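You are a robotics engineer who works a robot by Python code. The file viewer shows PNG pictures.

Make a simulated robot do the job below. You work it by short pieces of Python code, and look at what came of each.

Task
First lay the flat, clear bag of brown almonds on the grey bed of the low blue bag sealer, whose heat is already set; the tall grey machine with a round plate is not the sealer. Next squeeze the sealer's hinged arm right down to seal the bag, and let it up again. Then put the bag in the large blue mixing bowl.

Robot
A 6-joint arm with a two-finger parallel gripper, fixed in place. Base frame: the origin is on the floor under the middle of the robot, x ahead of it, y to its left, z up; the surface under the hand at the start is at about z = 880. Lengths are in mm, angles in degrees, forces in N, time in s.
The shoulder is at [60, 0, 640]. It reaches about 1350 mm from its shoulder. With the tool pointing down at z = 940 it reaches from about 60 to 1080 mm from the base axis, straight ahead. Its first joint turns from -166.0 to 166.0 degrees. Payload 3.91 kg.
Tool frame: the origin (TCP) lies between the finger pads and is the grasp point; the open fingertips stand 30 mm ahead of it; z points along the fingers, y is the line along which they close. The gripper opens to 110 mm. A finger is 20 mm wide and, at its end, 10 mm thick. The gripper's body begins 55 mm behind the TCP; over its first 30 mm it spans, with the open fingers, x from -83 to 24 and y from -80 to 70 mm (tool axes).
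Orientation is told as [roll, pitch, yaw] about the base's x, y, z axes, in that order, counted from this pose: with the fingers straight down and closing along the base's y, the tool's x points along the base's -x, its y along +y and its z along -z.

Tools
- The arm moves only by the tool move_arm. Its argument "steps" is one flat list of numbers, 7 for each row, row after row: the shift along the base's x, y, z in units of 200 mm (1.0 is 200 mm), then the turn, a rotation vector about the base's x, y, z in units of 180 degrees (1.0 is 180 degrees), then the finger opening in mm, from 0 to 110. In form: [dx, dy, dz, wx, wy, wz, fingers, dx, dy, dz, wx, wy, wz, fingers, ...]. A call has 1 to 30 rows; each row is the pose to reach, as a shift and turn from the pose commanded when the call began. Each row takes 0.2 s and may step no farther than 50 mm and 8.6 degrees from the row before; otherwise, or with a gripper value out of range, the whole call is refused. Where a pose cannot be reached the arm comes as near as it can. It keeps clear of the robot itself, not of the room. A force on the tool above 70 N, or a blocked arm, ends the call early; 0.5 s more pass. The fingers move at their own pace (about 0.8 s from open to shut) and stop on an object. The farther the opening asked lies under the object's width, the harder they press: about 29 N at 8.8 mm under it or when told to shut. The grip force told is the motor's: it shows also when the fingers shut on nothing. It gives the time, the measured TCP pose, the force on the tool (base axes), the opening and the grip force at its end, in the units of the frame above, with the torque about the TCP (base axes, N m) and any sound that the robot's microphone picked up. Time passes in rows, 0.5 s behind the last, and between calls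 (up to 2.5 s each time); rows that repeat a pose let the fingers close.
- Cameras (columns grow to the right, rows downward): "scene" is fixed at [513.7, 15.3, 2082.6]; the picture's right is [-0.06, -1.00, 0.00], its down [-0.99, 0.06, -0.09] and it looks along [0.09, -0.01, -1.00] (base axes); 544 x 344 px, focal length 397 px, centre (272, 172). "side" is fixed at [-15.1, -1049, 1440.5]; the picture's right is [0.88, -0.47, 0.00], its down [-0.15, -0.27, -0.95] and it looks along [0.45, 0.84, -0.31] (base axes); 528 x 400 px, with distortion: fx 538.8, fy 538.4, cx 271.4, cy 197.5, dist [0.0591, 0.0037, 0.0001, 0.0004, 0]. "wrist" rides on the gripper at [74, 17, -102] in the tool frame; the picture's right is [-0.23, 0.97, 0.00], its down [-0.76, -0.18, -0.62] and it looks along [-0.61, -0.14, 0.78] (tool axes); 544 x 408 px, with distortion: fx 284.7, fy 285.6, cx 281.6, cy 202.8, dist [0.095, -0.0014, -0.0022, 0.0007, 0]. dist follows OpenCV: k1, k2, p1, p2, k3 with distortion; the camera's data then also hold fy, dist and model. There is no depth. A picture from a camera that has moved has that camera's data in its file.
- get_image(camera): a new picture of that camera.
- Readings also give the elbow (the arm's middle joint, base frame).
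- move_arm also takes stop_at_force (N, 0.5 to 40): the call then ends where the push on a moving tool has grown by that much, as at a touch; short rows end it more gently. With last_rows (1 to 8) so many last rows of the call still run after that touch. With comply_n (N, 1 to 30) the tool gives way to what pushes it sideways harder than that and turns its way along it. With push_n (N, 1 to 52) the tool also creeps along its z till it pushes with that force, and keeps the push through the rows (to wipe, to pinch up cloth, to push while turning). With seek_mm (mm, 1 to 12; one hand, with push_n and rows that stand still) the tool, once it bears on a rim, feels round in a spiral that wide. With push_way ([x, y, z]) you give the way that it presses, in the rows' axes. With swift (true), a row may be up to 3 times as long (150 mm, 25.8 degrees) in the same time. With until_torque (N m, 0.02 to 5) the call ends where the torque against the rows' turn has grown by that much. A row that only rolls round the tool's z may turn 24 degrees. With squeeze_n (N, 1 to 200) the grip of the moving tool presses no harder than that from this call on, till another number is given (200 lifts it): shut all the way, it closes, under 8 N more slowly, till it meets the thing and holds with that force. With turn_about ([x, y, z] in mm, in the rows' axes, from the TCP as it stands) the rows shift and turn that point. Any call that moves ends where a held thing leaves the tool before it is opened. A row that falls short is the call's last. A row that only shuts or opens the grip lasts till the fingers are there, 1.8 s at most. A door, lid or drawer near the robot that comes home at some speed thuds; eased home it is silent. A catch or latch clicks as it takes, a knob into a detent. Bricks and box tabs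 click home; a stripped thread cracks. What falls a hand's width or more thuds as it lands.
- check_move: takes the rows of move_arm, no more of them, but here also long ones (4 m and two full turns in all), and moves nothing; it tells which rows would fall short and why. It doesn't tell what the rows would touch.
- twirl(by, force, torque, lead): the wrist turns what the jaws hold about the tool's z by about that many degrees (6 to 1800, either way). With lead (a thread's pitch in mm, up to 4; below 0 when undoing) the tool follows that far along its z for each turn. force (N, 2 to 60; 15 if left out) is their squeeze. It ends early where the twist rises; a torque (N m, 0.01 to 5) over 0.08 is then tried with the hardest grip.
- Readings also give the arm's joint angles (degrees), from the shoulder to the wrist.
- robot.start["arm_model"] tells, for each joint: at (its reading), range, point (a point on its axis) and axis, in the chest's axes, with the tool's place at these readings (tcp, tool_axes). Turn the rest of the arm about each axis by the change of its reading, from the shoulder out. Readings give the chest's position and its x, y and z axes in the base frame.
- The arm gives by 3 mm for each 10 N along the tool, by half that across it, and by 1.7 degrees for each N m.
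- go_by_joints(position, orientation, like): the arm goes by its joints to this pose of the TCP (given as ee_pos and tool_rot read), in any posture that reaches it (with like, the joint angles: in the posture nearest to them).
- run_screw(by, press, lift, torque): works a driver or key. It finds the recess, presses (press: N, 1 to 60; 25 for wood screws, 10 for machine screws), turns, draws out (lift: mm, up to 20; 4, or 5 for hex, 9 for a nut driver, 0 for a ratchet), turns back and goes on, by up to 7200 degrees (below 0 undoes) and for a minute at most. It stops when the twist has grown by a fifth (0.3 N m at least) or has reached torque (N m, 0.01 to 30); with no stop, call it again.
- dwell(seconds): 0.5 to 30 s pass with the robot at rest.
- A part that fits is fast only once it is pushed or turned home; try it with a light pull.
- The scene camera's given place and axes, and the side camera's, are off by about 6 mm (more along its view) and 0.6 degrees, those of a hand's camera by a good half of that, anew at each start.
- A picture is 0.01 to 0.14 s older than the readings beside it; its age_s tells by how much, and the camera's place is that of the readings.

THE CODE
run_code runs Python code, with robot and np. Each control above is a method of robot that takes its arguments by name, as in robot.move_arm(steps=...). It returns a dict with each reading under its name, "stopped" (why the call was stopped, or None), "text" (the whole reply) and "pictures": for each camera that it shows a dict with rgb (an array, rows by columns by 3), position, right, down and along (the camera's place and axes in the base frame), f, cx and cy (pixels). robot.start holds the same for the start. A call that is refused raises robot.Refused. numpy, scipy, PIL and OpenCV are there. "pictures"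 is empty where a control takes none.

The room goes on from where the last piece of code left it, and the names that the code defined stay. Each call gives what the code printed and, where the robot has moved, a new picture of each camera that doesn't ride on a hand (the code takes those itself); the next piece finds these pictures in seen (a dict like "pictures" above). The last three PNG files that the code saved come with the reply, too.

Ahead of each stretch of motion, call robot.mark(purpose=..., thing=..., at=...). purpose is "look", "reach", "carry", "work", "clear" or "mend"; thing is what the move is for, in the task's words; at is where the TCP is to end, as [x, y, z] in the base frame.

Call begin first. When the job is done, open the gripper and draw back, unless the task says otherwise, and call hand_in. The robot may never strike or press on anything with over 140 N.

Request:
begin()

```text
The code runs in /workdir/runs/start0.
time: 0.0
ee_pos: [505.3, 483.6, 1224.3]
tool_rot: [0.0, 0.1, 0.0]
ft_force: [0.0, -0.6, -0.8]
moment: [0.0, 0.01, 0.0]
gripper_width: 110.0
grasp_force: 0.0
joint angles: [-47.5, 9.9, 0.0, 61.7, 0.0, 108.3, 47.4]
elbow: [159.3, 109.0, 1214.2]
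chest position: [62.2, 0.6, 638.5]
chest axes: [[1.0, 0.0, -0.0028], [0.0, 1.0, -0.002], [0.0028, 0.002, 1.0]]
at 0 s; pictures: scene, side
```

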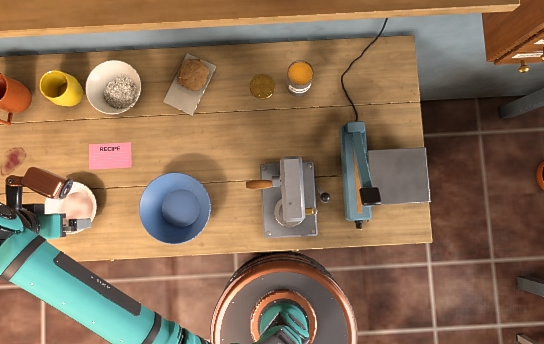

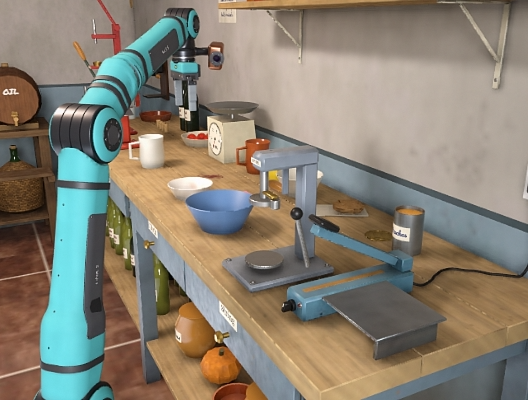

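```python
from PIL import Image
import cv2
print(robot.start.keys())
for k,v in robot.start.items():
    if k not in ('pictures',): print(k, v)
P=robot.start['pictures']
for k,v in P.items():
    print(k,{a:b for a,b in v.items() if a!='rgb'})
def up(img,box,s,name):
    x0,y0,x1,y1=box
    im=Image.fromarray(img[y0:y1,x0:x1]).resize(((x1-x0)*s,(y1-y0)*s),Image.BICUBIC)
    im.save(name)
up(P['scene']['rgb'],(130,30,450,260),4,'a.png')
up(P['side']['rgb'],(170,130,470,380),4,'b.png')
w=robot.get_image(camera='wrist')
print(w.keys())
```

```text
dict_keys(['stopped', 'text', 'time', 'ee_pos', 'tool_rot', 'ft_force', 'moment', 'gripper_width', 'grasp_force', 'joint angles', 'elbow', 'chest position', 'chest axes', 'pictures', 'arm_model'])
stopped None
text time: 0.0
ee_pos: [505.3, 483.6, 1224.3]
tool_rot: [0.0, 0.1, 0.0]
ft_force: [0.0, -0.6, -0.8]
moment: [0.0, 0.01, 0.0]
gripper_width: 110.0
grasp_force: 0.0
joint angles: [-47.5, 9.9, 0.0, 61.7, 0.0, 108.3, 47.4]
elbow: [159.3, 109.0, 1214.2]
chest position: [62.2, 0.6, 638.5]
chest axes: [[1.0, 0.0, -0.0028], [0.0, 1.0, -0.002], [0.0028, 0.002, 1.0]]
time 0.0
ee_pos [505.3, 483.6, 1224.3]
tool_rot [0.0, 0.1, 0.0]
ft_force [0.0, -0.6, -0.8]
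moment [0.0, 0.01, 0.0]
gripper_width 110.0
grasp_force 0.0
joint angles [-47.5, 9.9, 0.0, 61.7, 0.0, 108.3, 47.4]
elbow [159.3, 109.0, 1214.2]
chest position [62.2, 0.6, 638.5]
chest axes [[1.0, 0.0, -0.0028], [0.0, 1.0, -0.002], [0.0028, 0.002, 1.0]]
arm_model {'at': [-47.46, 9.87, 0.0, 61.73, -0.04, 108.28, 47.45], 'range': [[-164.0, 164.0], [-84.0, 118.0], [0.0, 0.0], [2.0, 147.0], [-164.0, 164.0], [-115.0, 115.0], [-172.0, 172.0]], 'point': [[-1.4, -1.0, -149.3], [-1.8, -1.3, 0.7], [18.3, 20.8, 176.0], [96.1, 106.0, 577.3], [198.3, 217.5, 676.9], [436.7, 477.4, 795.6], [437.0, 477.6, 725.6]], 'axis': [[0.0028, 0.002, -1.0], [-0.7368, 0.6761, -0.0007], [0.0, 0.0, 0.0], [-0.7368, 0.6761, -0.0007], [0.6406, 0.6985, 0.3188], [-0.7367, 0.6763, -0.0014], [0.0047, 0.0031, -1.0]], 'slides': [False, False, False, False, False, False, False], 'tcp': [437.6, 478.0, 590.6], 'tool_axes': [[-1.0, 0.0, -0.0047], [0.0, 1.0, 0.0031], [0.0047, 0.0031, -1.0]]}
scene {'position': array([ 513.7,   15.3, 2082.6]), 'right': array([-0.0572, -0.9984,  0.    ]), 'down': array([-0.9941,  0.0569, -0.0919]), 'along': array([ 0.0918, -0.0053, -0.9958]), 'f': 397.3, 'cx': 272.0, 'cy': 172.0, 'age_s': 0.077}
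wrist {'position': array([ 430.8,  499.5, 1327. ]), 'right': array([ 2.253e-01,  9.742e-01, -4.000e-04]), 'down': array([ 0.7617, -0.1759,  0.6237]), 'along': array([ 0.6075, -0.1409, -0.7817]), 'f': 284.7, 'cx': 281.6, 'cy': 202.8, 'fy': 285.6, 'dist': array([ 0.095 , -0.0014, -0.0022,  0.0007,  0.    ]), 'model': 'radial', 'age_s': 0.029}
side {'position': array([  -15.1, -1049. ,  1440.5]), 'right': array([ 0.8829, -0.4695,  0.    ]), 'down': array([-0.1456, -0.2737, -0.9507]), 'along': array([ 0.4464,  0.8394, -0.31  ]), 'f': 538.8, 'cx': 271.4, 'cy': 197.5, 'fy': 538.4, 'dist': array([0.0591, 0.0037, 0.0001, 0.0004, 0.    ]), 'model': 'radial', 'age_s': 0.041}
dict_keys(['stopped', 'text', 'taken', 'pictures'])
at 0 s; pictures: a.png, b.png
```

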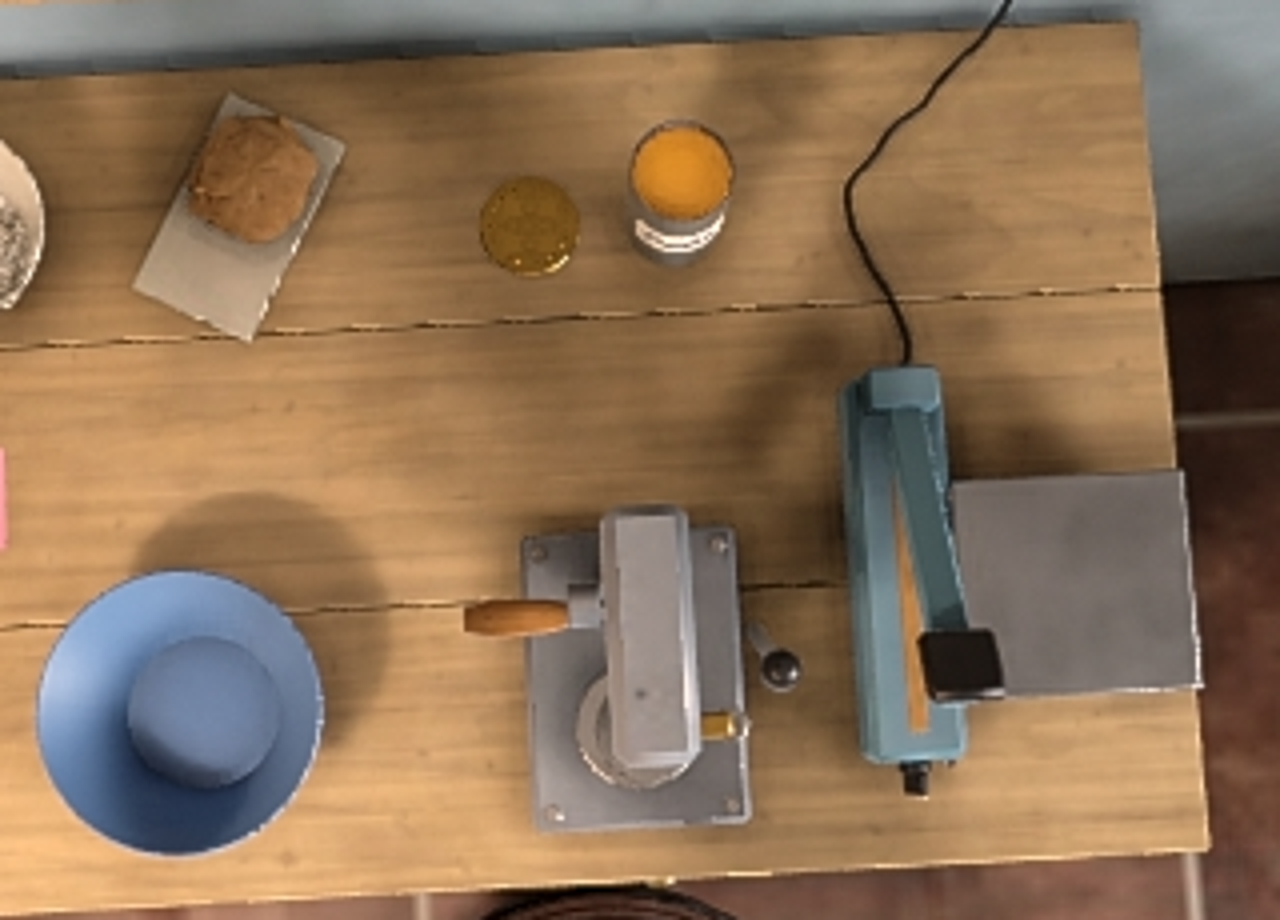

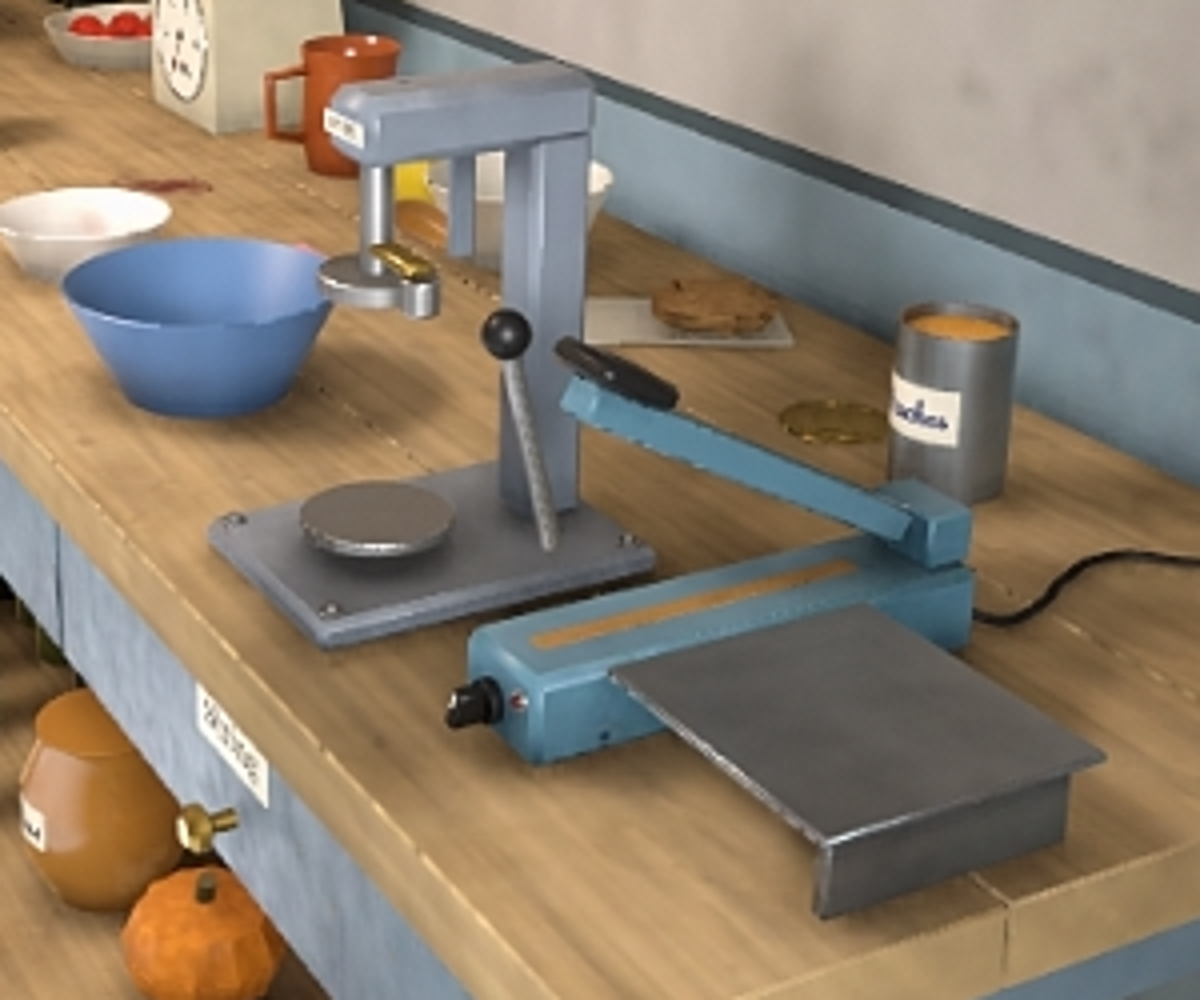

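```python
W0=w['pictures']['wrist']
Image.fromarray(W0['rgb']).resize((1088,816),Image.BICUBIC).save('w.png')
up(P['scene']['rgb'],(150,40,230,125),12,'a.png')
up(P['side']['rgb'],(300,185,390,230),12,'b.png')
```

```text
at 0 s; pictures: w.png, a.png, b.png
```

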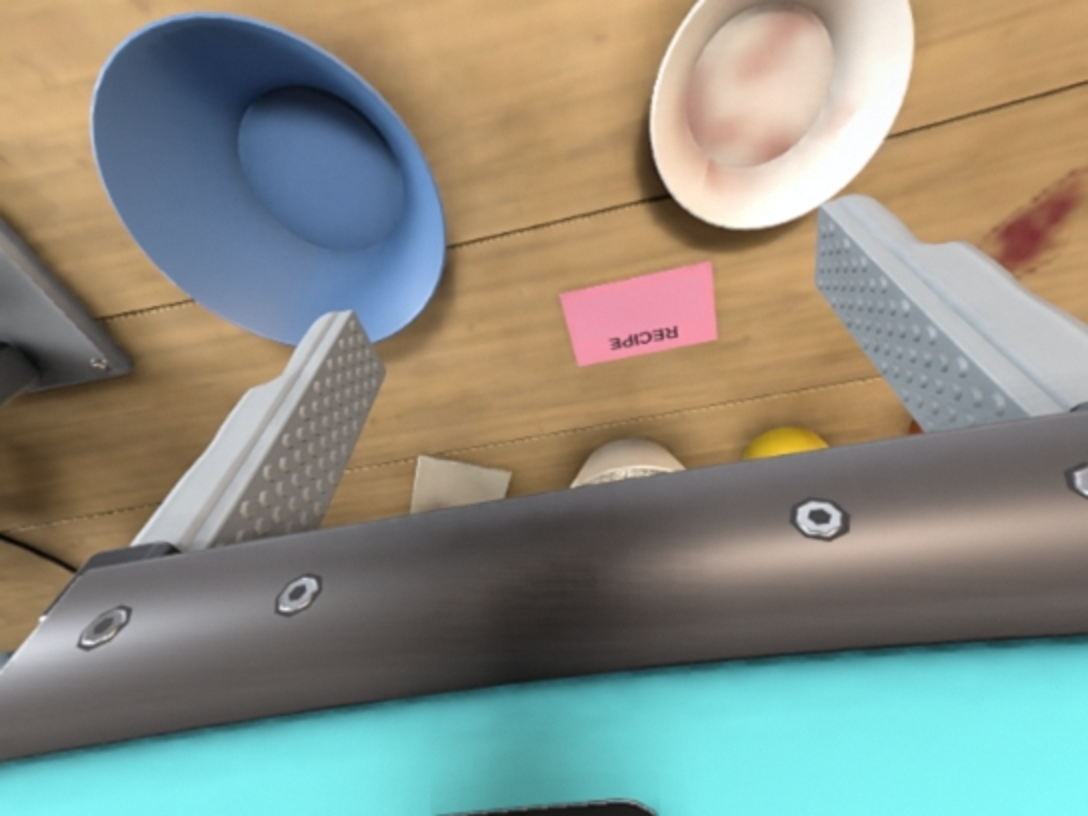

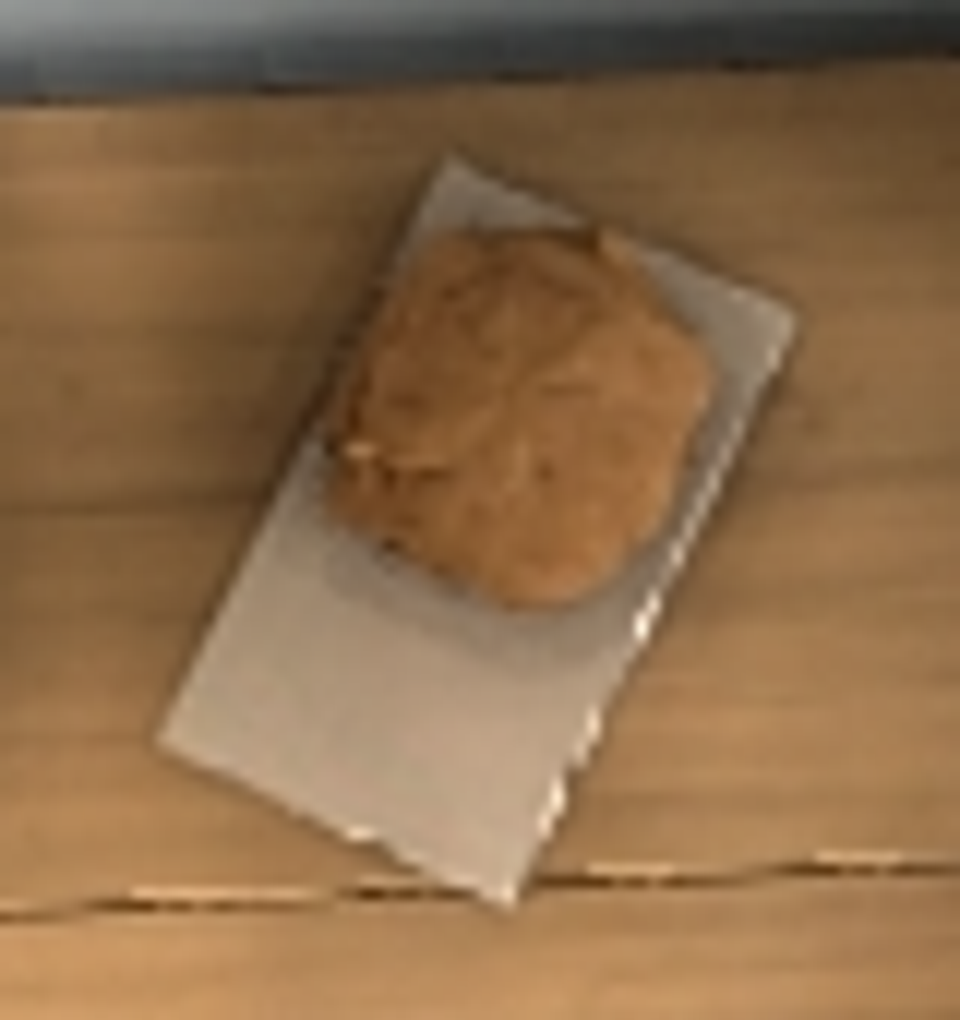

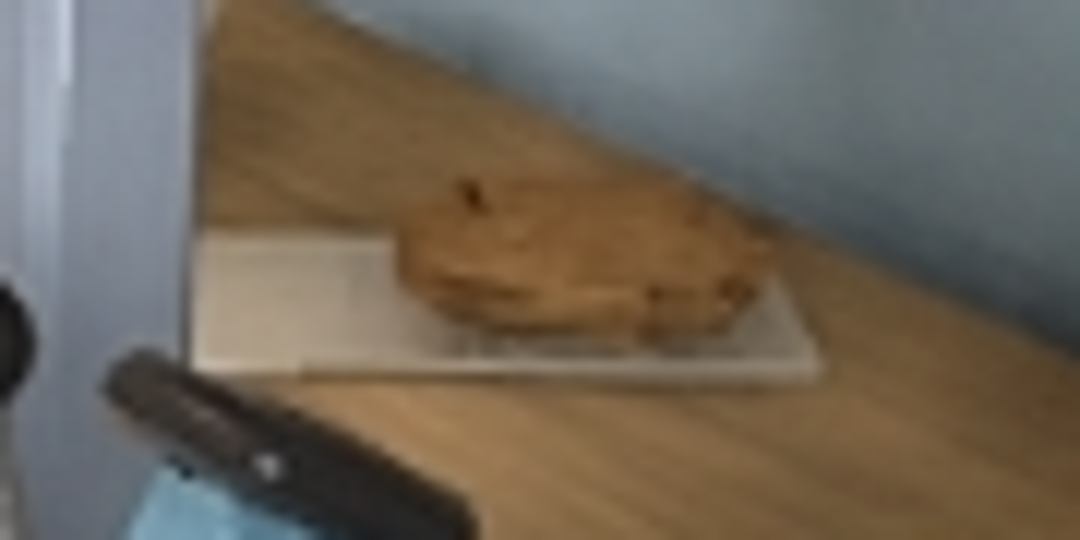

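```python
def ray(c,u,v):
    fx=c['f']; fy=c.get('fy',fx)
    if 'dist' in c:
        K=np.array([[fx,0,c['cx']],[0,fy,c['cy']],[0,0,1]])
        x,y=cv2.undistortPoints(np.array([[[u,v]]],float),K,np.array(c['dist'],float))[0,0]
    else:
        x,y=(u-c['cx'])/fx,(v-c['cy'])/fy
    d=x*np.array(c['right'])+y*np.array(c['down'])+np.array(c['along'])
    return np.array(c['position'],float),d/np.linalg.norm(d)
def onz(c,u,v,z):
    o,d=ray(c,u,v); return o+d*(z-o[2])/d[2]
def tri(*obs):
    A=np.zeros((3,3));b=np.zeros(3);R=[]
    for c,u,v in obs:
        o,d=ray(c,u,v); M=np.eye(3)-np.outer(d,d); A+=M;b+=M@o;R.append((o,M))
    p=np.linalg.solve(A,b)
    return p.round(1),[round(float(np.linalg.norm(M@(p-o))),1) for o,M in R]
def proj(c,p):
    p=np.atleast_2d(np.array(p,float))-np.array(c['position'])
    q=np.stack([p@np.array(c['right']),p@np.array(c['down']),p@np.array(c['along'])],1)
    K=np.array([[c['f'],0,c['cx']],[0,c.get('fy',c['f']),c['cy']],[0,0,1]])
    return cv2.projectPoints(q,np.zeros(3),np.zeros(3),K,np.array(c.get('dist',np.zeros(5)),float))[0][:,0]
S=P['scene'];D=P['side']
def px(box,s,u,v): return (box[0]+(u+.5)/s-.5, box[1]+(v+.5)/s-.5)
sa=lambda u,v:(S,)+px((130,30),4,u,v)
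db=lambda u,v:(D,)+px((170,130),4,u,v)
sa2=lambda u,v:(S,)+px((150,40),12,u,v)
db2=lambda u,v:(D,)+px((300,185),12,u,v)
w0=lambda u,v:(W0,)+px((0,0),2,u,v)
print('bag far right',tri(sa2(797,314),db2(822,368)))
print('bag near right',tri(sa2(513,908),w0(418,455)))
print('bag near left',tri(sa2(158,742),w0(512,472)))
for n,a in dict(fr=(797,314),fl=(450,153),nl=(158,742),nr=(513,908)).items(): print(n,onz(*sa2(*a),883).round(1))
print('bed corners')
print(tri(sa(1203,687),db(826,840)))
print(tri(sa(1183,470),db(1107,756)))
print(tri(sa(952,481),db(862,603)))
print('bed near-left', onz(*db(610,671),940))
print('strip near',tri(sa(920,731),db(538,643)))
print('pad front right',tri(sa(1003,697),db(572,346)))
print('pad back right',tri(sa(995,630),db(678,392)))
print('body front right',tri(sa(965,757),db(541,682)))
print('body front left',tri(sa(873,762),db(472,632)))
print('hinge block back right',tri(sa(938,368),db(968,508)))
print('ball',tri(sa(781,668),db(506,334)))
print('table corner',onz(*sa(1208,848),880), onz(*sa(1137,22),880))
print('press base', tri(sa(748,822),db(326,635)), tri(sa(735,530),db(655,552)))
print('press top', tri(sa(690,765),db(377,100)), tri(sa(686,510),db(590,80)))
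print('plank seam', tri(sa(1188,566),db(1003,897)))
print('can',tri(sa(681,170),db(960,320)))
print('bowl',tri(sa(181,712),db(200,280)))
```

```text
bag far right (array([962.6, 164.7, 885.7]), [2.2, 2.2])
bag near right (array([816.7, 246. , 869.8]), [0.2, 0.2])
bag near left (array([866.9, 337.5, 867.5]), [0.8, 0.8])
fr [965.6 163.9 883. ]
fl [1013.8  252.   883. ]
nl [861.8 332.8 883. ]
nr [813.2 243.4 883. ]
bed corners
(array([ 507.4, -439.9,  936.9]), [1.4, 1.4])
(array([ 665. , -440.5,  934. ]), [2.3, 2.3])
(array([ 666.3, -271.7,  933.3]), [2.6, 2.6])
bed near-left [ 502.35677255 -281.91300627  940.        ]
strip near (array([ 489.5, -235.7,  936.3]), [0.8, 0.8])
pad front right (array([ 504.6, -250.1, 1095. ]), [6.5, 6.5])
pad back right (array([ 552.4, -259.5, 1065.8]), [0.8, 0.8])
body front right (array([ 470.3, -267.4,  935.2]), [2.2, 2.2])
body front left (array([ 470.2, -201.8,  931.4]), [1.9, 1.9])
hinge block back right (array([ 743.9, -260.1,  965.8]), [2.4, 2.4])
ball (array([ 536.8, -122.9, 1054.5]), [0.0, 0.0])
table corner [ 388.44558823 -455.87365906  880.        ] [1029.91300489 -460.46833149  880.        ]
press base (array([ 430.9, -112.8,  898.4]), [2.5, 2.5]) (array([ 644.3, -115.8,  900.8]), [1.1, 1.1])
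press top (array([ 488.1,  -54.6, 1172.8]), [6.6, 6.6]) (array([ 627.9,  -58.5, 1169.4]), [0.7, 0.7])
plank seam (array([ 597.1, -454.3,  890.8]), [3.1, 3.1])
can (array([890.9, -84.4, 992.5]), [1.4, 1.4])
bowl (array([531.6, 286.8, 965.9]), [0.7, 0.7])
at 0 s; pictures: none, as the robot has not moved
```

```python
up(P['side']['rgb'],(140,0,260,140),8,'a.png')
up(P['scene']['rgb'],(0,150,120,270),8,'b.png')
up(P['side']['rgb'],(270,200,460,370),6,'c.png')
```

```text
at 0 s; pictures: a.png, b.png, c.png
```

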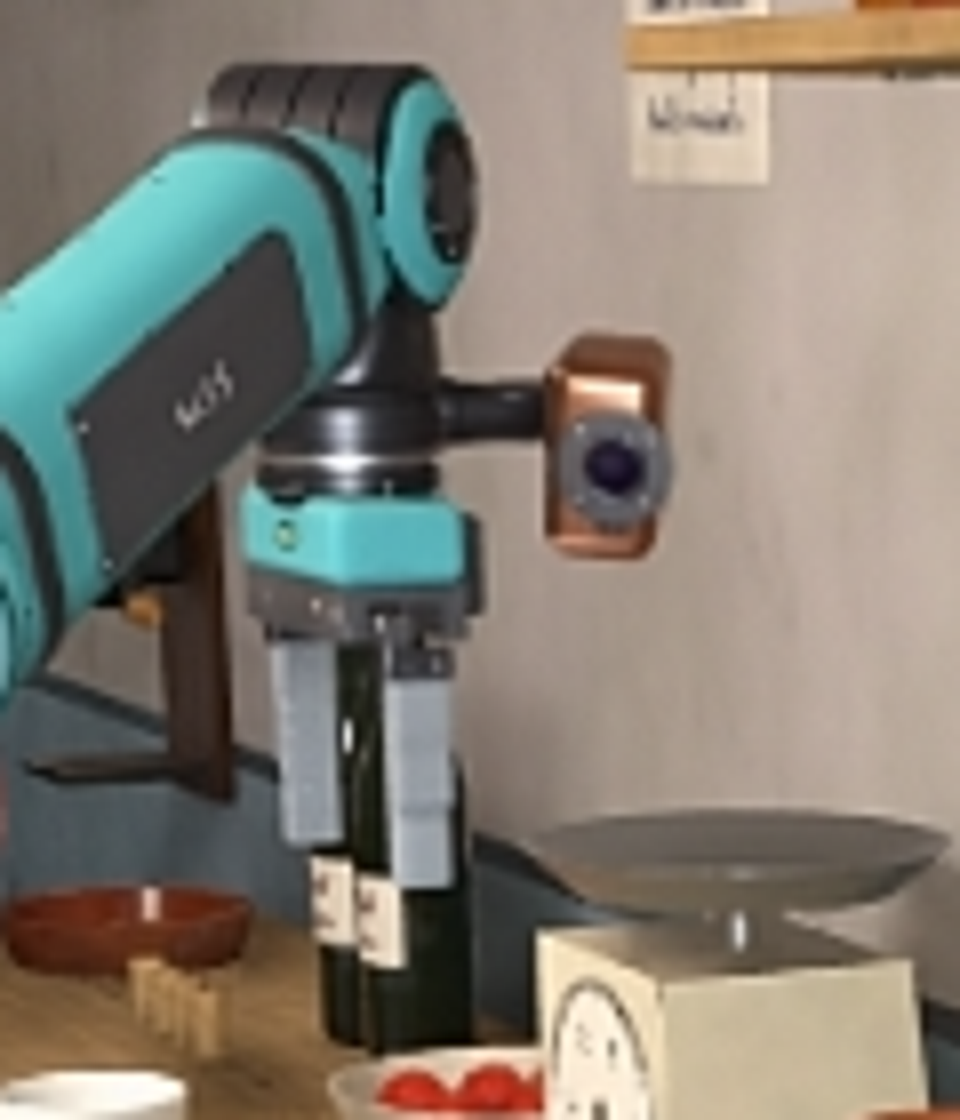

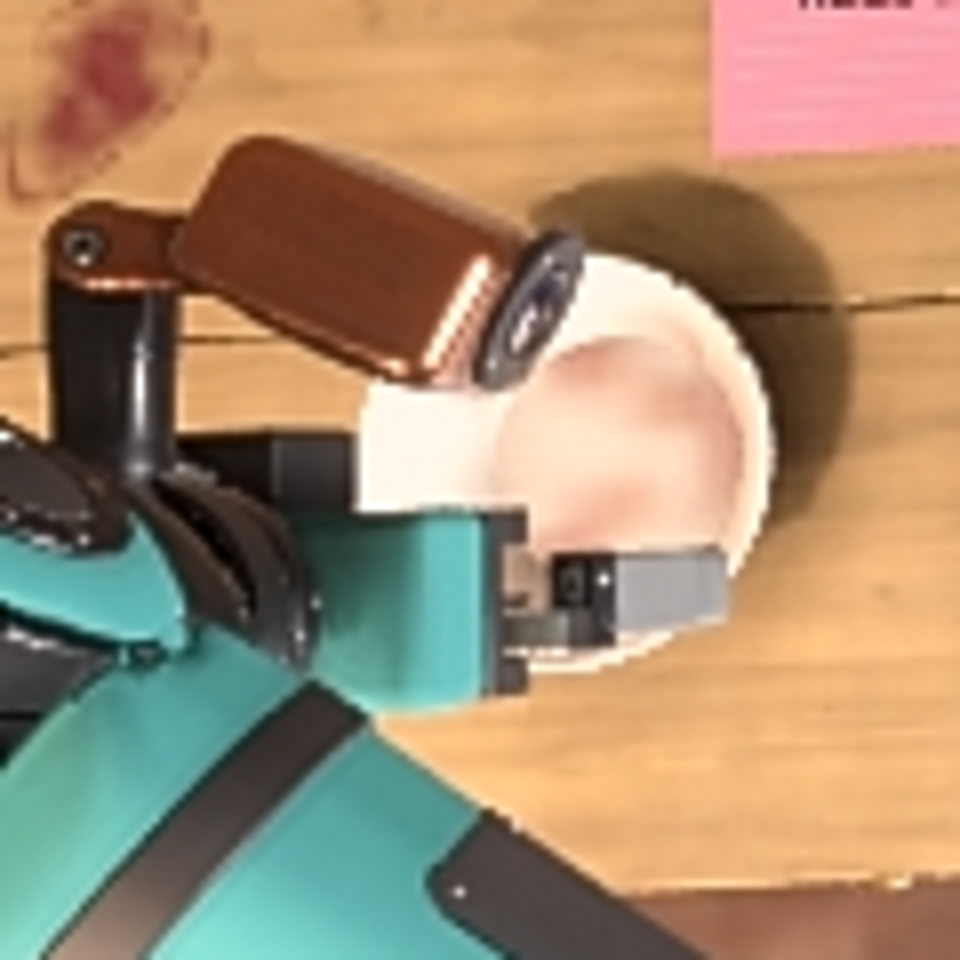

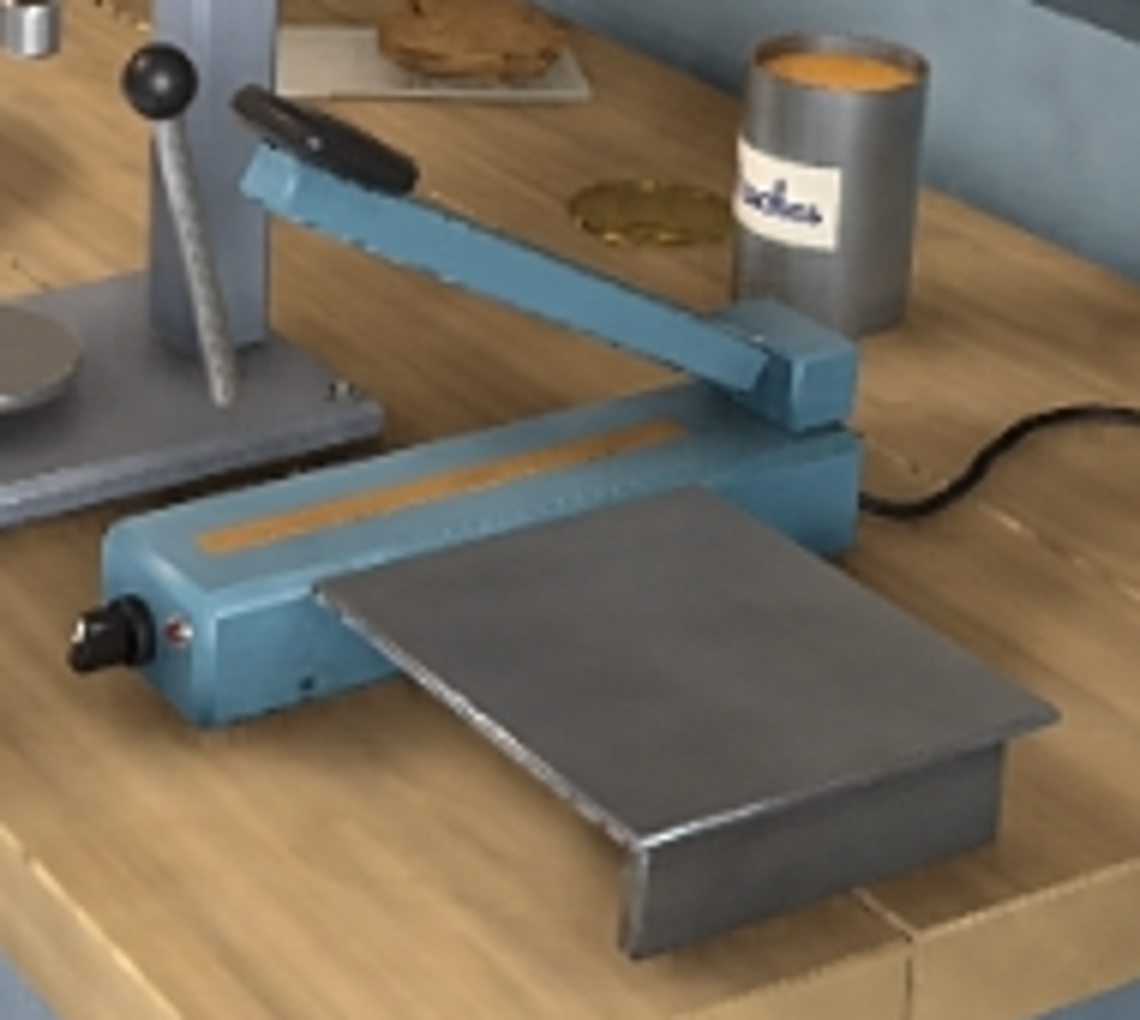

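```python
print(proj(D,W0['position']),proj(S,W0['position']))
tcp=np.array([505.3,483.6,1224.3])
print('tcp',proj(D,tcp),proj(S,tcp))
A=lambda u,v:(D,)+px((140,0),8,u,v)
B=lambda u,v:(S,)+px((0,150),8,u,v)
C=lambda u,v:(D,)+px((270,200),6,u,v)
def tl(p): 
    q=p[0]-tcp; return np.array([-q[0],q[1],-q[2]]).round(0),p[1]
print('lens',tl(tri(A(617,468),B(540,305))))
print('finger tip',tl(tri(A(420,887),B(727,585))))
print('box top',tl(tri(A(630,338),B(240,170))))
print('box bottom',tl(tri(A(600,555),B(470,320))))
print('green',tl(tri(A(462,580),B(485,512))))
# side view: points on plane y=-236-12
def ony(c,u,v,y):
    o,d=ray(c,u,v); return (o+d*(y-o[1])/d[1]).round(1)
def onx(c,u,v,x):
    o,d=ray(c,u,v); return (o+d*(x-o[0])/d[0]).round(1)
for n,a in dict(armtip_bot=(283,212),armtip_top=(303,168),armbase_bot=(748,392),armbase_top=(770,352)).items(): print(n,ony(*C(*a),-249))
for n,a in dict(padfront=(268,100),padback=(416,176)).items(): print(n,ony(*C(*a),-258))
print('strip', [onz(*C(*a),935).round(1) for a in [(195,538),(213,555),(665,420),(688,432)]])
print('strip S', [onz(*sa(*a),935).round(1) for a in [(911,731),(929,731),(893,480)]])
print('bed',[onz(*C(*a),935).round(1) for a in [(315,590),(697,485),(1060,714),(643,843)]])
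print('foot', [onz(*C(*a),880).round(1) for a in [(633,958),(998,835),(205,727),(858,545)]])
# wall
print('table back edge scene',[onz(S,u,v,880).round(1) for u,v in [(150,47.5),(200,46),(300,41),(410,36)]])
up(P['scene']['rgb'],(100,0,544,110),3,'a.png')
up(P['side']['rgb'],(200,0,528,300),3,'b.png')
```

```text
[[153.61448271  63.00653088]] [[ 15.77781769 268.02724139]]
tcp [[182.7403045   98.81012796]] [[ 54.0556188 225.1361259]]
lens (array([ -71.,  -91., -119.]), [2.5, 2.5])
finger tip (array([ -2., -67.,  24.]), [1.2, 1.2])
box top (array([ -99.,  -45., -160.]), [0.1, 0.1])
box bottom (array([-74., -59., -88.]), [5.3, 5.3])
green (array([-25., -57., -80.]), [2.6, 2.6])
armtip_bot [ 507.9 -249.  1055.3]
armtip_top [ 515.  -249.  1068.9]
armbase_bot [ 704.8 -249.   949.8]
armbase_top [ 713.5 -249.   963.4]
padfront [ 495.4 -258.  1098.1]
padback [ 552.2 -258.  1062.5]
strip [array([ 490.5, -227.9,  935. ]), array([ 489.6, -240.7,  935. ]), array([ 685. , -229.4,  935. ]), array([ 685.9, -240.8,  935. ])]
strip S [array([ 489.1, -229.1,  935. ]), array([ 488.4, -242. ,  935. ]), array([ 671.4, -230. ,  935. ])]
bed [array([ 506.3, -276. ,  935. ]), array([ 662.1, -274.6,  935. ]), array([ 660.9, -441.1,  935. ]), array([ 507.9, -438.7,  935. ])]
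foot [array([ 524.7, -417.9,  880. ]), array([ 664.7, -418.7,  880. ]), array([ 480.6, -252.4,  880. ]), array([ 756.6, -255. ,  880. ])]
table back edge scene [array([1037.1,  367.8,  880. ]), array([1033. ,  211.4,  880. ]), array([1031.3, -102.3,  880. ]), array([1027.8, -448.1,  880. ])]
at 0 s; pictures: a.png, b.png
```

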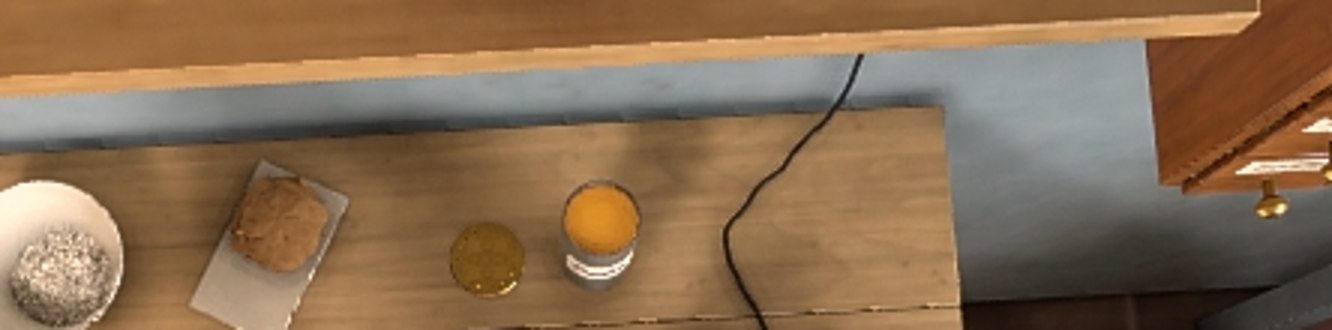

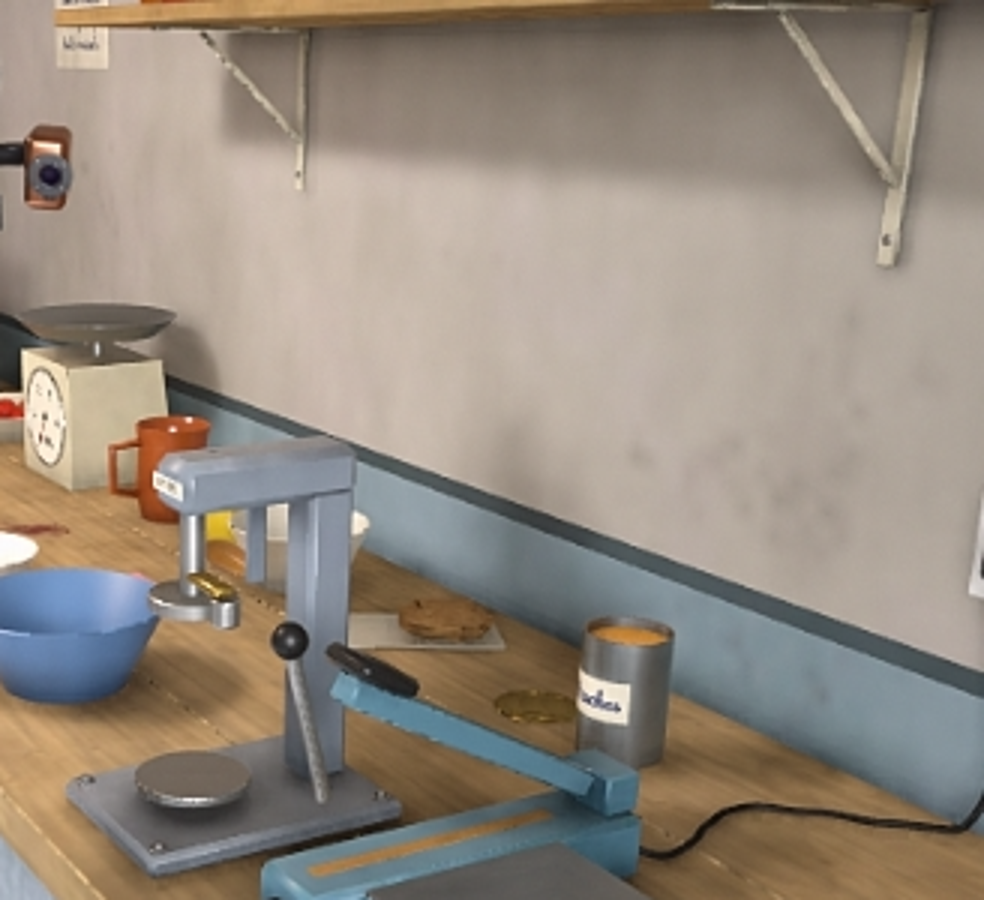

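```python
E=lambda u,v:(S,)+px((100,0),3,u,v)
F=lambda u,v:(D,)+px((200,0),3,u,v)
print('wall/floor',onz(*E(965,302),0).round(0),onz(*E(1200,292),0).round(0))
for n,a in dict(br1_bot=(300,188),br1_top=(305,32),br2_bot=(887,265),br2_top=(920,10)).items(): print(n,onx(*F(*a),1036))
print('shelf front low edge scene', [onz(*E(*a),1500).round(0) for a in [(10,97),(1255,35)]])
print('lump',onz(*sa2(525,415),903).round(1), tri(sa2(525,415),db2(585,245)))
print('white bowl',onz(S,114,86,950).round(0), onz(S,142,87,950).round(0))
print('blue bowl rim',[onz(*sa(*a),968).round(0) for a in [(38,712),(324,712),(181,570),(181,856)]])
print('blue bowl bottom',[onz(*sa(*a),885).round(0) for a in [(129,712),(280,712),(204,637),(204,788)]])
from scipy.spatial.transform import Rotation as Rot
R0=np.diag([-1.,1,-1])
def Rtool(rpy): return Rot.from_euler('xyz',rpy,degrees=True).as_matrix()@R0
print(robot.check_move(steps=[(915-505.3)/200,(250-483.6)/200,(1010-1224.3)/200,0,0,-28/180,110, (935-505.3)/200,(240-483.6)/200,(915-1224.3)/200,0,0,-28/180,110,(760-505.3)/200,(-100-483.6)/200,(1250-1224.3)/200,0,0,-60/180,110,(595-505.3)/200,(-335-483.6)/200,(975-1224.3)/200,0,0,-90/180,110])['text'])
```

```text
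wall/floor [1045. -816.    0.] [ 1039. -1237.     0.]
br1_bot [1036.   706.4 1296.9]
br1_top [1036.   701.2 1475.4]
br2_bot [1036.  -168.7 1291.1]
br2_top [1036.  -166.1 1473. ]
shelf front low edge scene [array([ 796.,  257., 1500.]), array([ 792., -378., 1500.])]
lump [935.6 231.6 903. ] (array([935.6, 232. , 902. ]), [0.4, 0.4])
white bowl [896. 456. 950.] [889. 374. 950.]
blue bowl rim [array([538., 386., 968.]), array([526., 186., 968.]), array([632., 283., 968.]), array([433., 289., 968.])]
blue bowl bottom [array([536., 345., 885.]), array([529., 232., 885.]), array([589., 287., 885.]), array([476., 291., 885.])]
every row is in reach
at 0 s; pictures: scene, side
```

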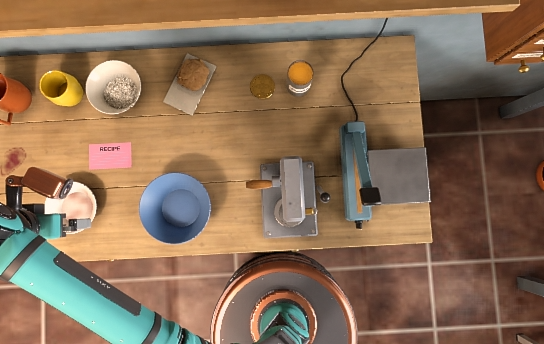

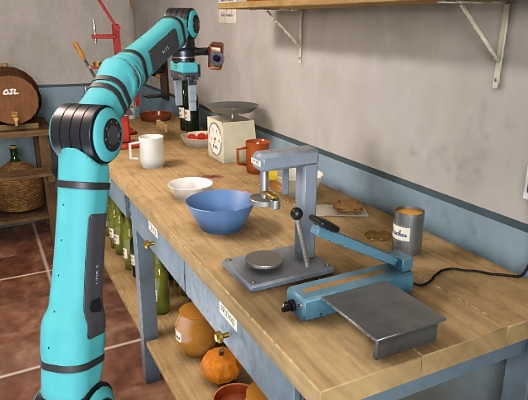

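```python
def tl2(p): q=p-tcp; return np.array([-q[0],q[1],-q[2]]).round(0)
print('finger',tl2(onz(*B(727,585),1224.3-30)), tl2(onz(*B(615,590),1224.3+45)))
for n,a,z in [('box top far',(260,135),160),('box top near',(180,240),160),('box bot far',(520,232),88),('box bot near',(420,382),88),('bracket',(100,203),140),('bracket2',(50,240),140),('lens',(582,240),125),('black',(355,433),60),('black',(355,433),75),('black',(275,430),85)]:
    print(n,z,tl2(onz(*B(*a),1224.3+z)))
print('handle',tri(sa(490,618),db(420,222)), tri(sa(585,600),db(460,250)))
AM=robot.start['arm_model']
CH=np.array(robot.start['chest position']);CA=np.array(robot.start['chest axes'])
def fk(q):
    pts=np.array(AM['point'],float).copy();ax=np.array(AM['axis'],float).copy();t=np.array(AM['tcp'],float);Ta=np.array(AM['tool_axes'],float)
    for i in range(7):
        if np.linalg.norm(ax[i])<.5: continue
        R=Rot.from_rotvec(ax[i]/np.linalg.norm(ax[i])*np.radians(q[i]-AM['at'][i])).as_matrix();o=pts[i].copy()
        pts[i+1:]=(pts[i+1:]-o)@R.T+o;ax[i+1:]=ax[i+1:]@R.T;t=R@(t-o)+o;Ta=Ta@R.T
    return pts@CA+CH,t@CA+CH,(Ta@CA).T
from scipy.optimize import least_squares
def ik(p,R,q0=None):
    q0=np.array(AM['at'] if q0 is None else q0,float)
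    def f(q):
        _,t,T=fk(q); return np.r_[t-p,200*Rot.from_matrix(T@R.T).as_rotvec(),1e-3*(q-q0)]
    return least_squares(f,q0).x
print(fk(AM['at'])[1])
for p,y in [((935,232,915),-28),((595,-335,971),-90),((487,-236,1005),-90),((532,287,955),-60)]:
    q=ik(np.array(p,float),Rtool([0,0,y])); pts,t,T=fk(q); print(p,q.round(0)); print(pts[[3,4,5]].round(0).tolist())
```

```text
finger [ -1. -64.  30.] [ -2. -70. -45.]
box top far 160 [-107.  -49. -160.]
box top near 160 [ -85.  -32. -160.]
box bot far 88 [-90. -69. -88.]
box bot near 88 [-55. -45. -88.]
bracket 140 [ -96.   -1. -140.]
bracket2 140 [ -88.   10. -140.]
lens 125 [ -83. -103. -125.]
black 60 [-44. -13. -60.]
black 75 [-44. -21. -75.]
black 85 [-45.  -8. -85.]
handle (array([ 581.7,   61.6, 1061.1]), [2.5, 2.5]) (array([ 584.1,    2.9, 1059.5]), [4.0, 4.0])
[ 501.45368  479.7812  1226.91872]
(935, 232, 915) [-15.  32.   0.  62.  -0.  86.  43.]
[[404.0, 91.0, 1116.0], [576.0, 137.0, 1148.0], [935.0, 232.0, 1120.0]]
(595, -335, 971) [32.  4.  0. 97. -0. 80. 58.]
[[131.0, -45.0, 1228.0], [285.0, -141.0, 1242.0], [595.0, -335.0, 1176.0]]
(487, -236, 1005) [ 29. -10.   0. 107.  -0.  83.  61.]
[[7.0, 29.0, 1231.0], [164.0, -58.0, 1255.0], [487.0, -236.0, 1210.0]]
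(532, 287, 955) [-31.  -4.  -0. 106.  -0.  77.  91.]
[[67.0, 4.0, 1234.0], [222.0, 98.0, 1241.0], [532.0, 287.0, 1160.0]]
at 0 s; pictures: none, as the robot has not moved
```

```python
from scipy.interpolate import PchipInterpolator, CubicSpline
cmd={'p':np.array([505.3,483.6,1224.3]),'R':Rtool([0,0.1,0]),'g':110.}
def plan(wps,vmax=42,wmax=7.0,nmin=2,ease=True):
    """wps: list of (p,R,g); smooth path from the commanded pose"""
    ps=[cmd['p']]+[np.array(w[0],float) for w in wps]
    rv=[np.zeros(3)]+[Rot.from_matrix(w[1]@cmd['R'].T).as_rotvec(degrees=True) for w in wps]
    gs=[cmd['g']]+[w[2] for w in wps]
    s=[0]
    for i in range(1,len(ps)): s.append(s[-1]+max(np.linalg.norm(ps[i]-ps[i-1])/vmax,np.linalg.norm(rv[i]-rv[i-1])/wmax,1e-3))
    X=np.c_[np.array(ps),np.array(rv),gs]
    f=PchipInterpolator(s,X,axis=0)
    ss=np.linspace(0,s[-1],800);Y=f(ss)
    d=np.maximum(np.maximum(np.linalg.norm(np.diff(Y[:,:3],axis=0),axis=1)/vmax,np.linalg.norm(np.diff(Y[:,3:6],axis=0),axis=1)/wmax),1e-6)
    L=np.r_[0,np.cumsum(d)]
    n=max(nmin,int(np.ceil(L[-1])))
    while True:
        wv=np.ones(n)
        if ease:
            for i,k in enumerate([.35,.7]):
                if n>2*i+1: wv[i]=min(wv[i],k); wv[-1-i]=min(wv[-1-i],k)
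        if wv.sum()>=L[-1]: break
        n+=1
    return f(np.interp(np.cumsum(wv)/wv.sum()*L[-1],L,ss))
def rows(Y):
    return [float(v) for y in Y for v in list((y[:3]-cmd['p'])/200)+list(y[3:6]/180)+[min(110,max(0,y[6]))]]
def run(Y,**kw):
    r=robot.move_arm(steps=rows(Y),**kw)
    if r['stopped'] or kw.get('push_n') or kw.get('comply_n'):
        cmd['p']=np.array(r['ee_pos'],float);cmd['R']=Rtool(r['tool_rot'])
    else:
        cmd['p']=Y[-1][:3].copy();cmd['R']=Rot.from_rotvec(Y[-1][3:6],degrees=True).as_matrix()@cmd['R']
    cmd['g']=float(Y[-1][6])
    print(r['text']); return r
def wrist(name='w.png',s=2):
    c=robot.get_image(camera='wrist')['pictures']['wrist']
    Image.fromarray(c['rgb']).resize((544*s,408*s),Image.BICUBIC).save(name); return c
Rg=Rtool([0,0,-27.8])
robot.mark(purpose='reach',thing='bag of almonds',at=[935,232,918])
Y=plan([((790,320,1105),Rtool([0,0,-20]),110),((930,235,1000),Rg,110)])
print(len(Y))
r=run(Y)
W1=wrist()
```

```text
15
time: 4.5
ee_pos: [928.0, 233.4, 1001.6]
tool_rot: [-0.1, -0.4, -27.8]
ft_force: [0.7, 0.8, 0.2]
moment: [0.01, 0.01, 0.02]
gripper_width: 110.0
grasp_force: 0.1
joint angles: [-15.1, 31.7, 0.0, 53.6, -0.3, 94.3, 42.9]
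elbow: [399.7, 90.7, 1122.0]
joints allow a turn about the tool's z of: [130.0, -210.0]
chest position: [63.0, 0.6, 639.5]
chest axes: [[1.0, 0.0, -0.0054], [0.0, 1.0, -0.0012], [0.0054, 0.0012, 1.0]]
at 4 s; pictures: scene, side, w.png
```

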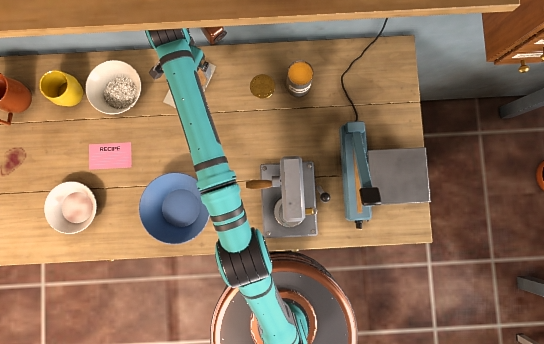

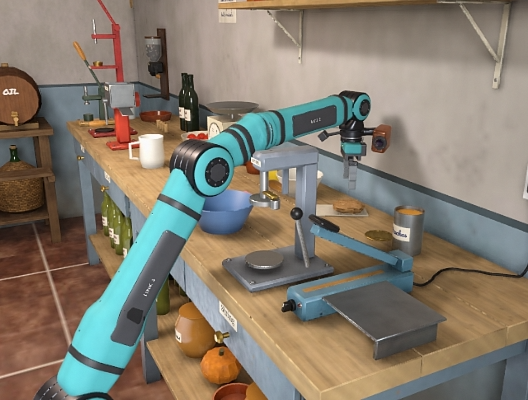

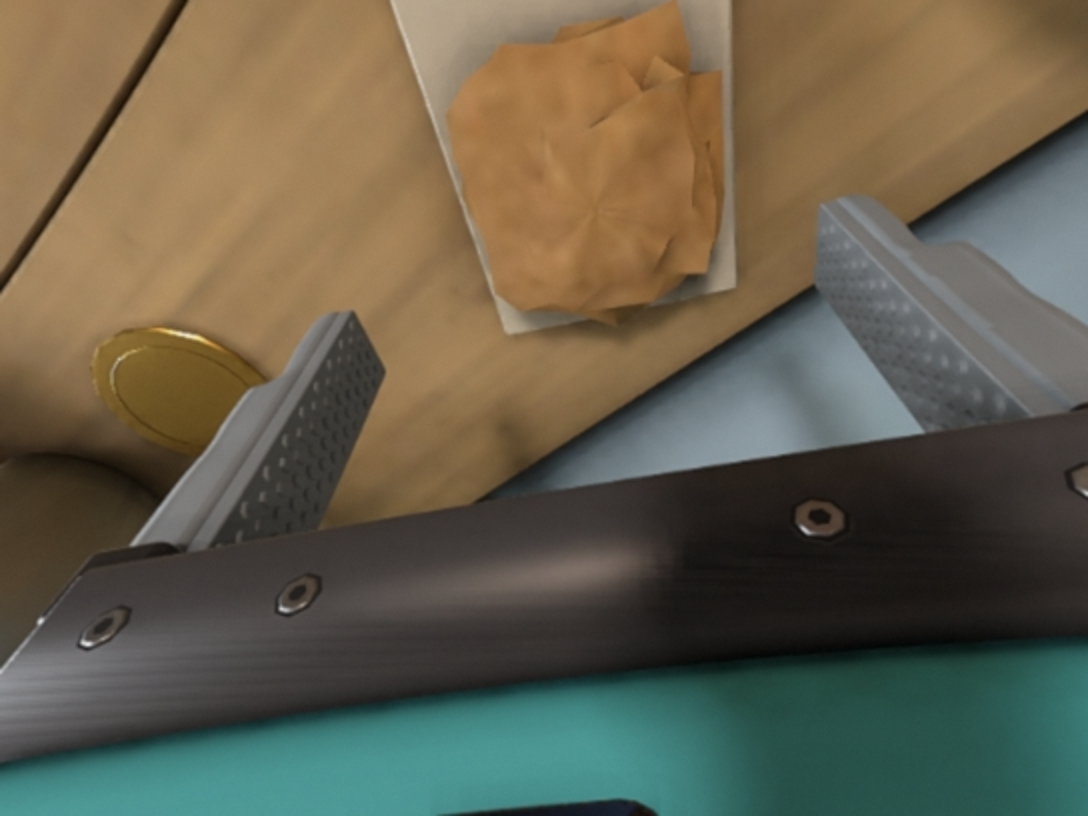

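```python
up(seen['side']['rgb'],(310,80,420,230),8,'a.png')
up(W1['rgb'],(180,0,390,180),5,'b.png')
w1=lambda u,v:(W1,)+px((0,0),2,u,v)
T1=np.array(r['ee_pos']);R1=Rtool(r['tool_rot'])
totool=lambda p,T=T1,R=R1:(R.T@(np.array(p)-T)).round(1)
def ontoolz(c,u,v,z,T,R):
    o,d=ray(c,u,v);o=R.T@(o-T);d=R.T@d;return (o+d*(z-o[2])/d[2]).round(1)
print('fingertips',[ontoolz(*w1(*a),30,T1,R1) for a in [(352,310),(385,372),(820,206),(815,287)]])
for z in (878,883):
    print(z,[ (onz(*w1(*a),z).round(1),totool(onz(*w1(*a),z))) for a in [(505,333),(736,287),(390,0),(731,0)]])
print('tri fr',tri(w1(505,333),sa2(797,314),db2(822,368)), tri(w1(505,333),db2(822,368)))
print('lump',[totool(onz(*w1(*a),900)) for a in [(447,115),(465,190),(497,295),(615,324),(705,273),(722,200),(722,70),(675,0),(500,45),(597,213)]])
```

```text
fingertips [array([ 14., -53.,  30.]), array([ -5.9, -53. ,  30. ]), array([13.9, 62.5, 30. ]), array([-6.5, 62.5, 30. ])]
878 [(array([957.5, 171.9, 878. ]), array([-53.9, -40.5, 124. ])), (array([1006.5,  262.9,  878. ]), array([-54.8,  62.9, 123.9])), (array([849.4, 229.1, 878. ]), array([ 68.4, -40.2, 123.2])), (array([919.2, 309.7, 878. ]), array([ 44.2,  63.6, 123.2]))]
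883 [(array([955.5, 174.3, 883. ]), array([-51.1, -39.2, 119. ])), (array([1003.5,  263.3,  883. ]), array([-52. ,  61.9, 118.9])), (array([849.9, 230.3, 883. ]), array([ 68.5, -38.9, 118.2])), (array([918.1, 309.1, 883. ]), array([ 44.9,  62.5, 118.2]))]
tri fr (array([962.2, 168.1, 881.2]), [6.8, 5.6, 2.9]) (array([960.2, 170.9, 881.5]), [4.3, 4.3])
lump [array([ 39. , -29.4, 101.4]), array([ 16.3, -31.6, 101.5]), array([-24.2, -32.9, 101.8]), array([-47.6,  10.2, 101.9]), array([-33.6,  47.3, 101.8]), array([ -7.6,  54.7, 101.6]), array([ 31.1,  56.1, 101.3]), array([ 50.9,  43.8, 101.2]), array([ 52.6,  -7.5, 101.2]), array([ -1.7,  11.5, 101.6])]
at 4 s; pictures: a.png, b.png
```

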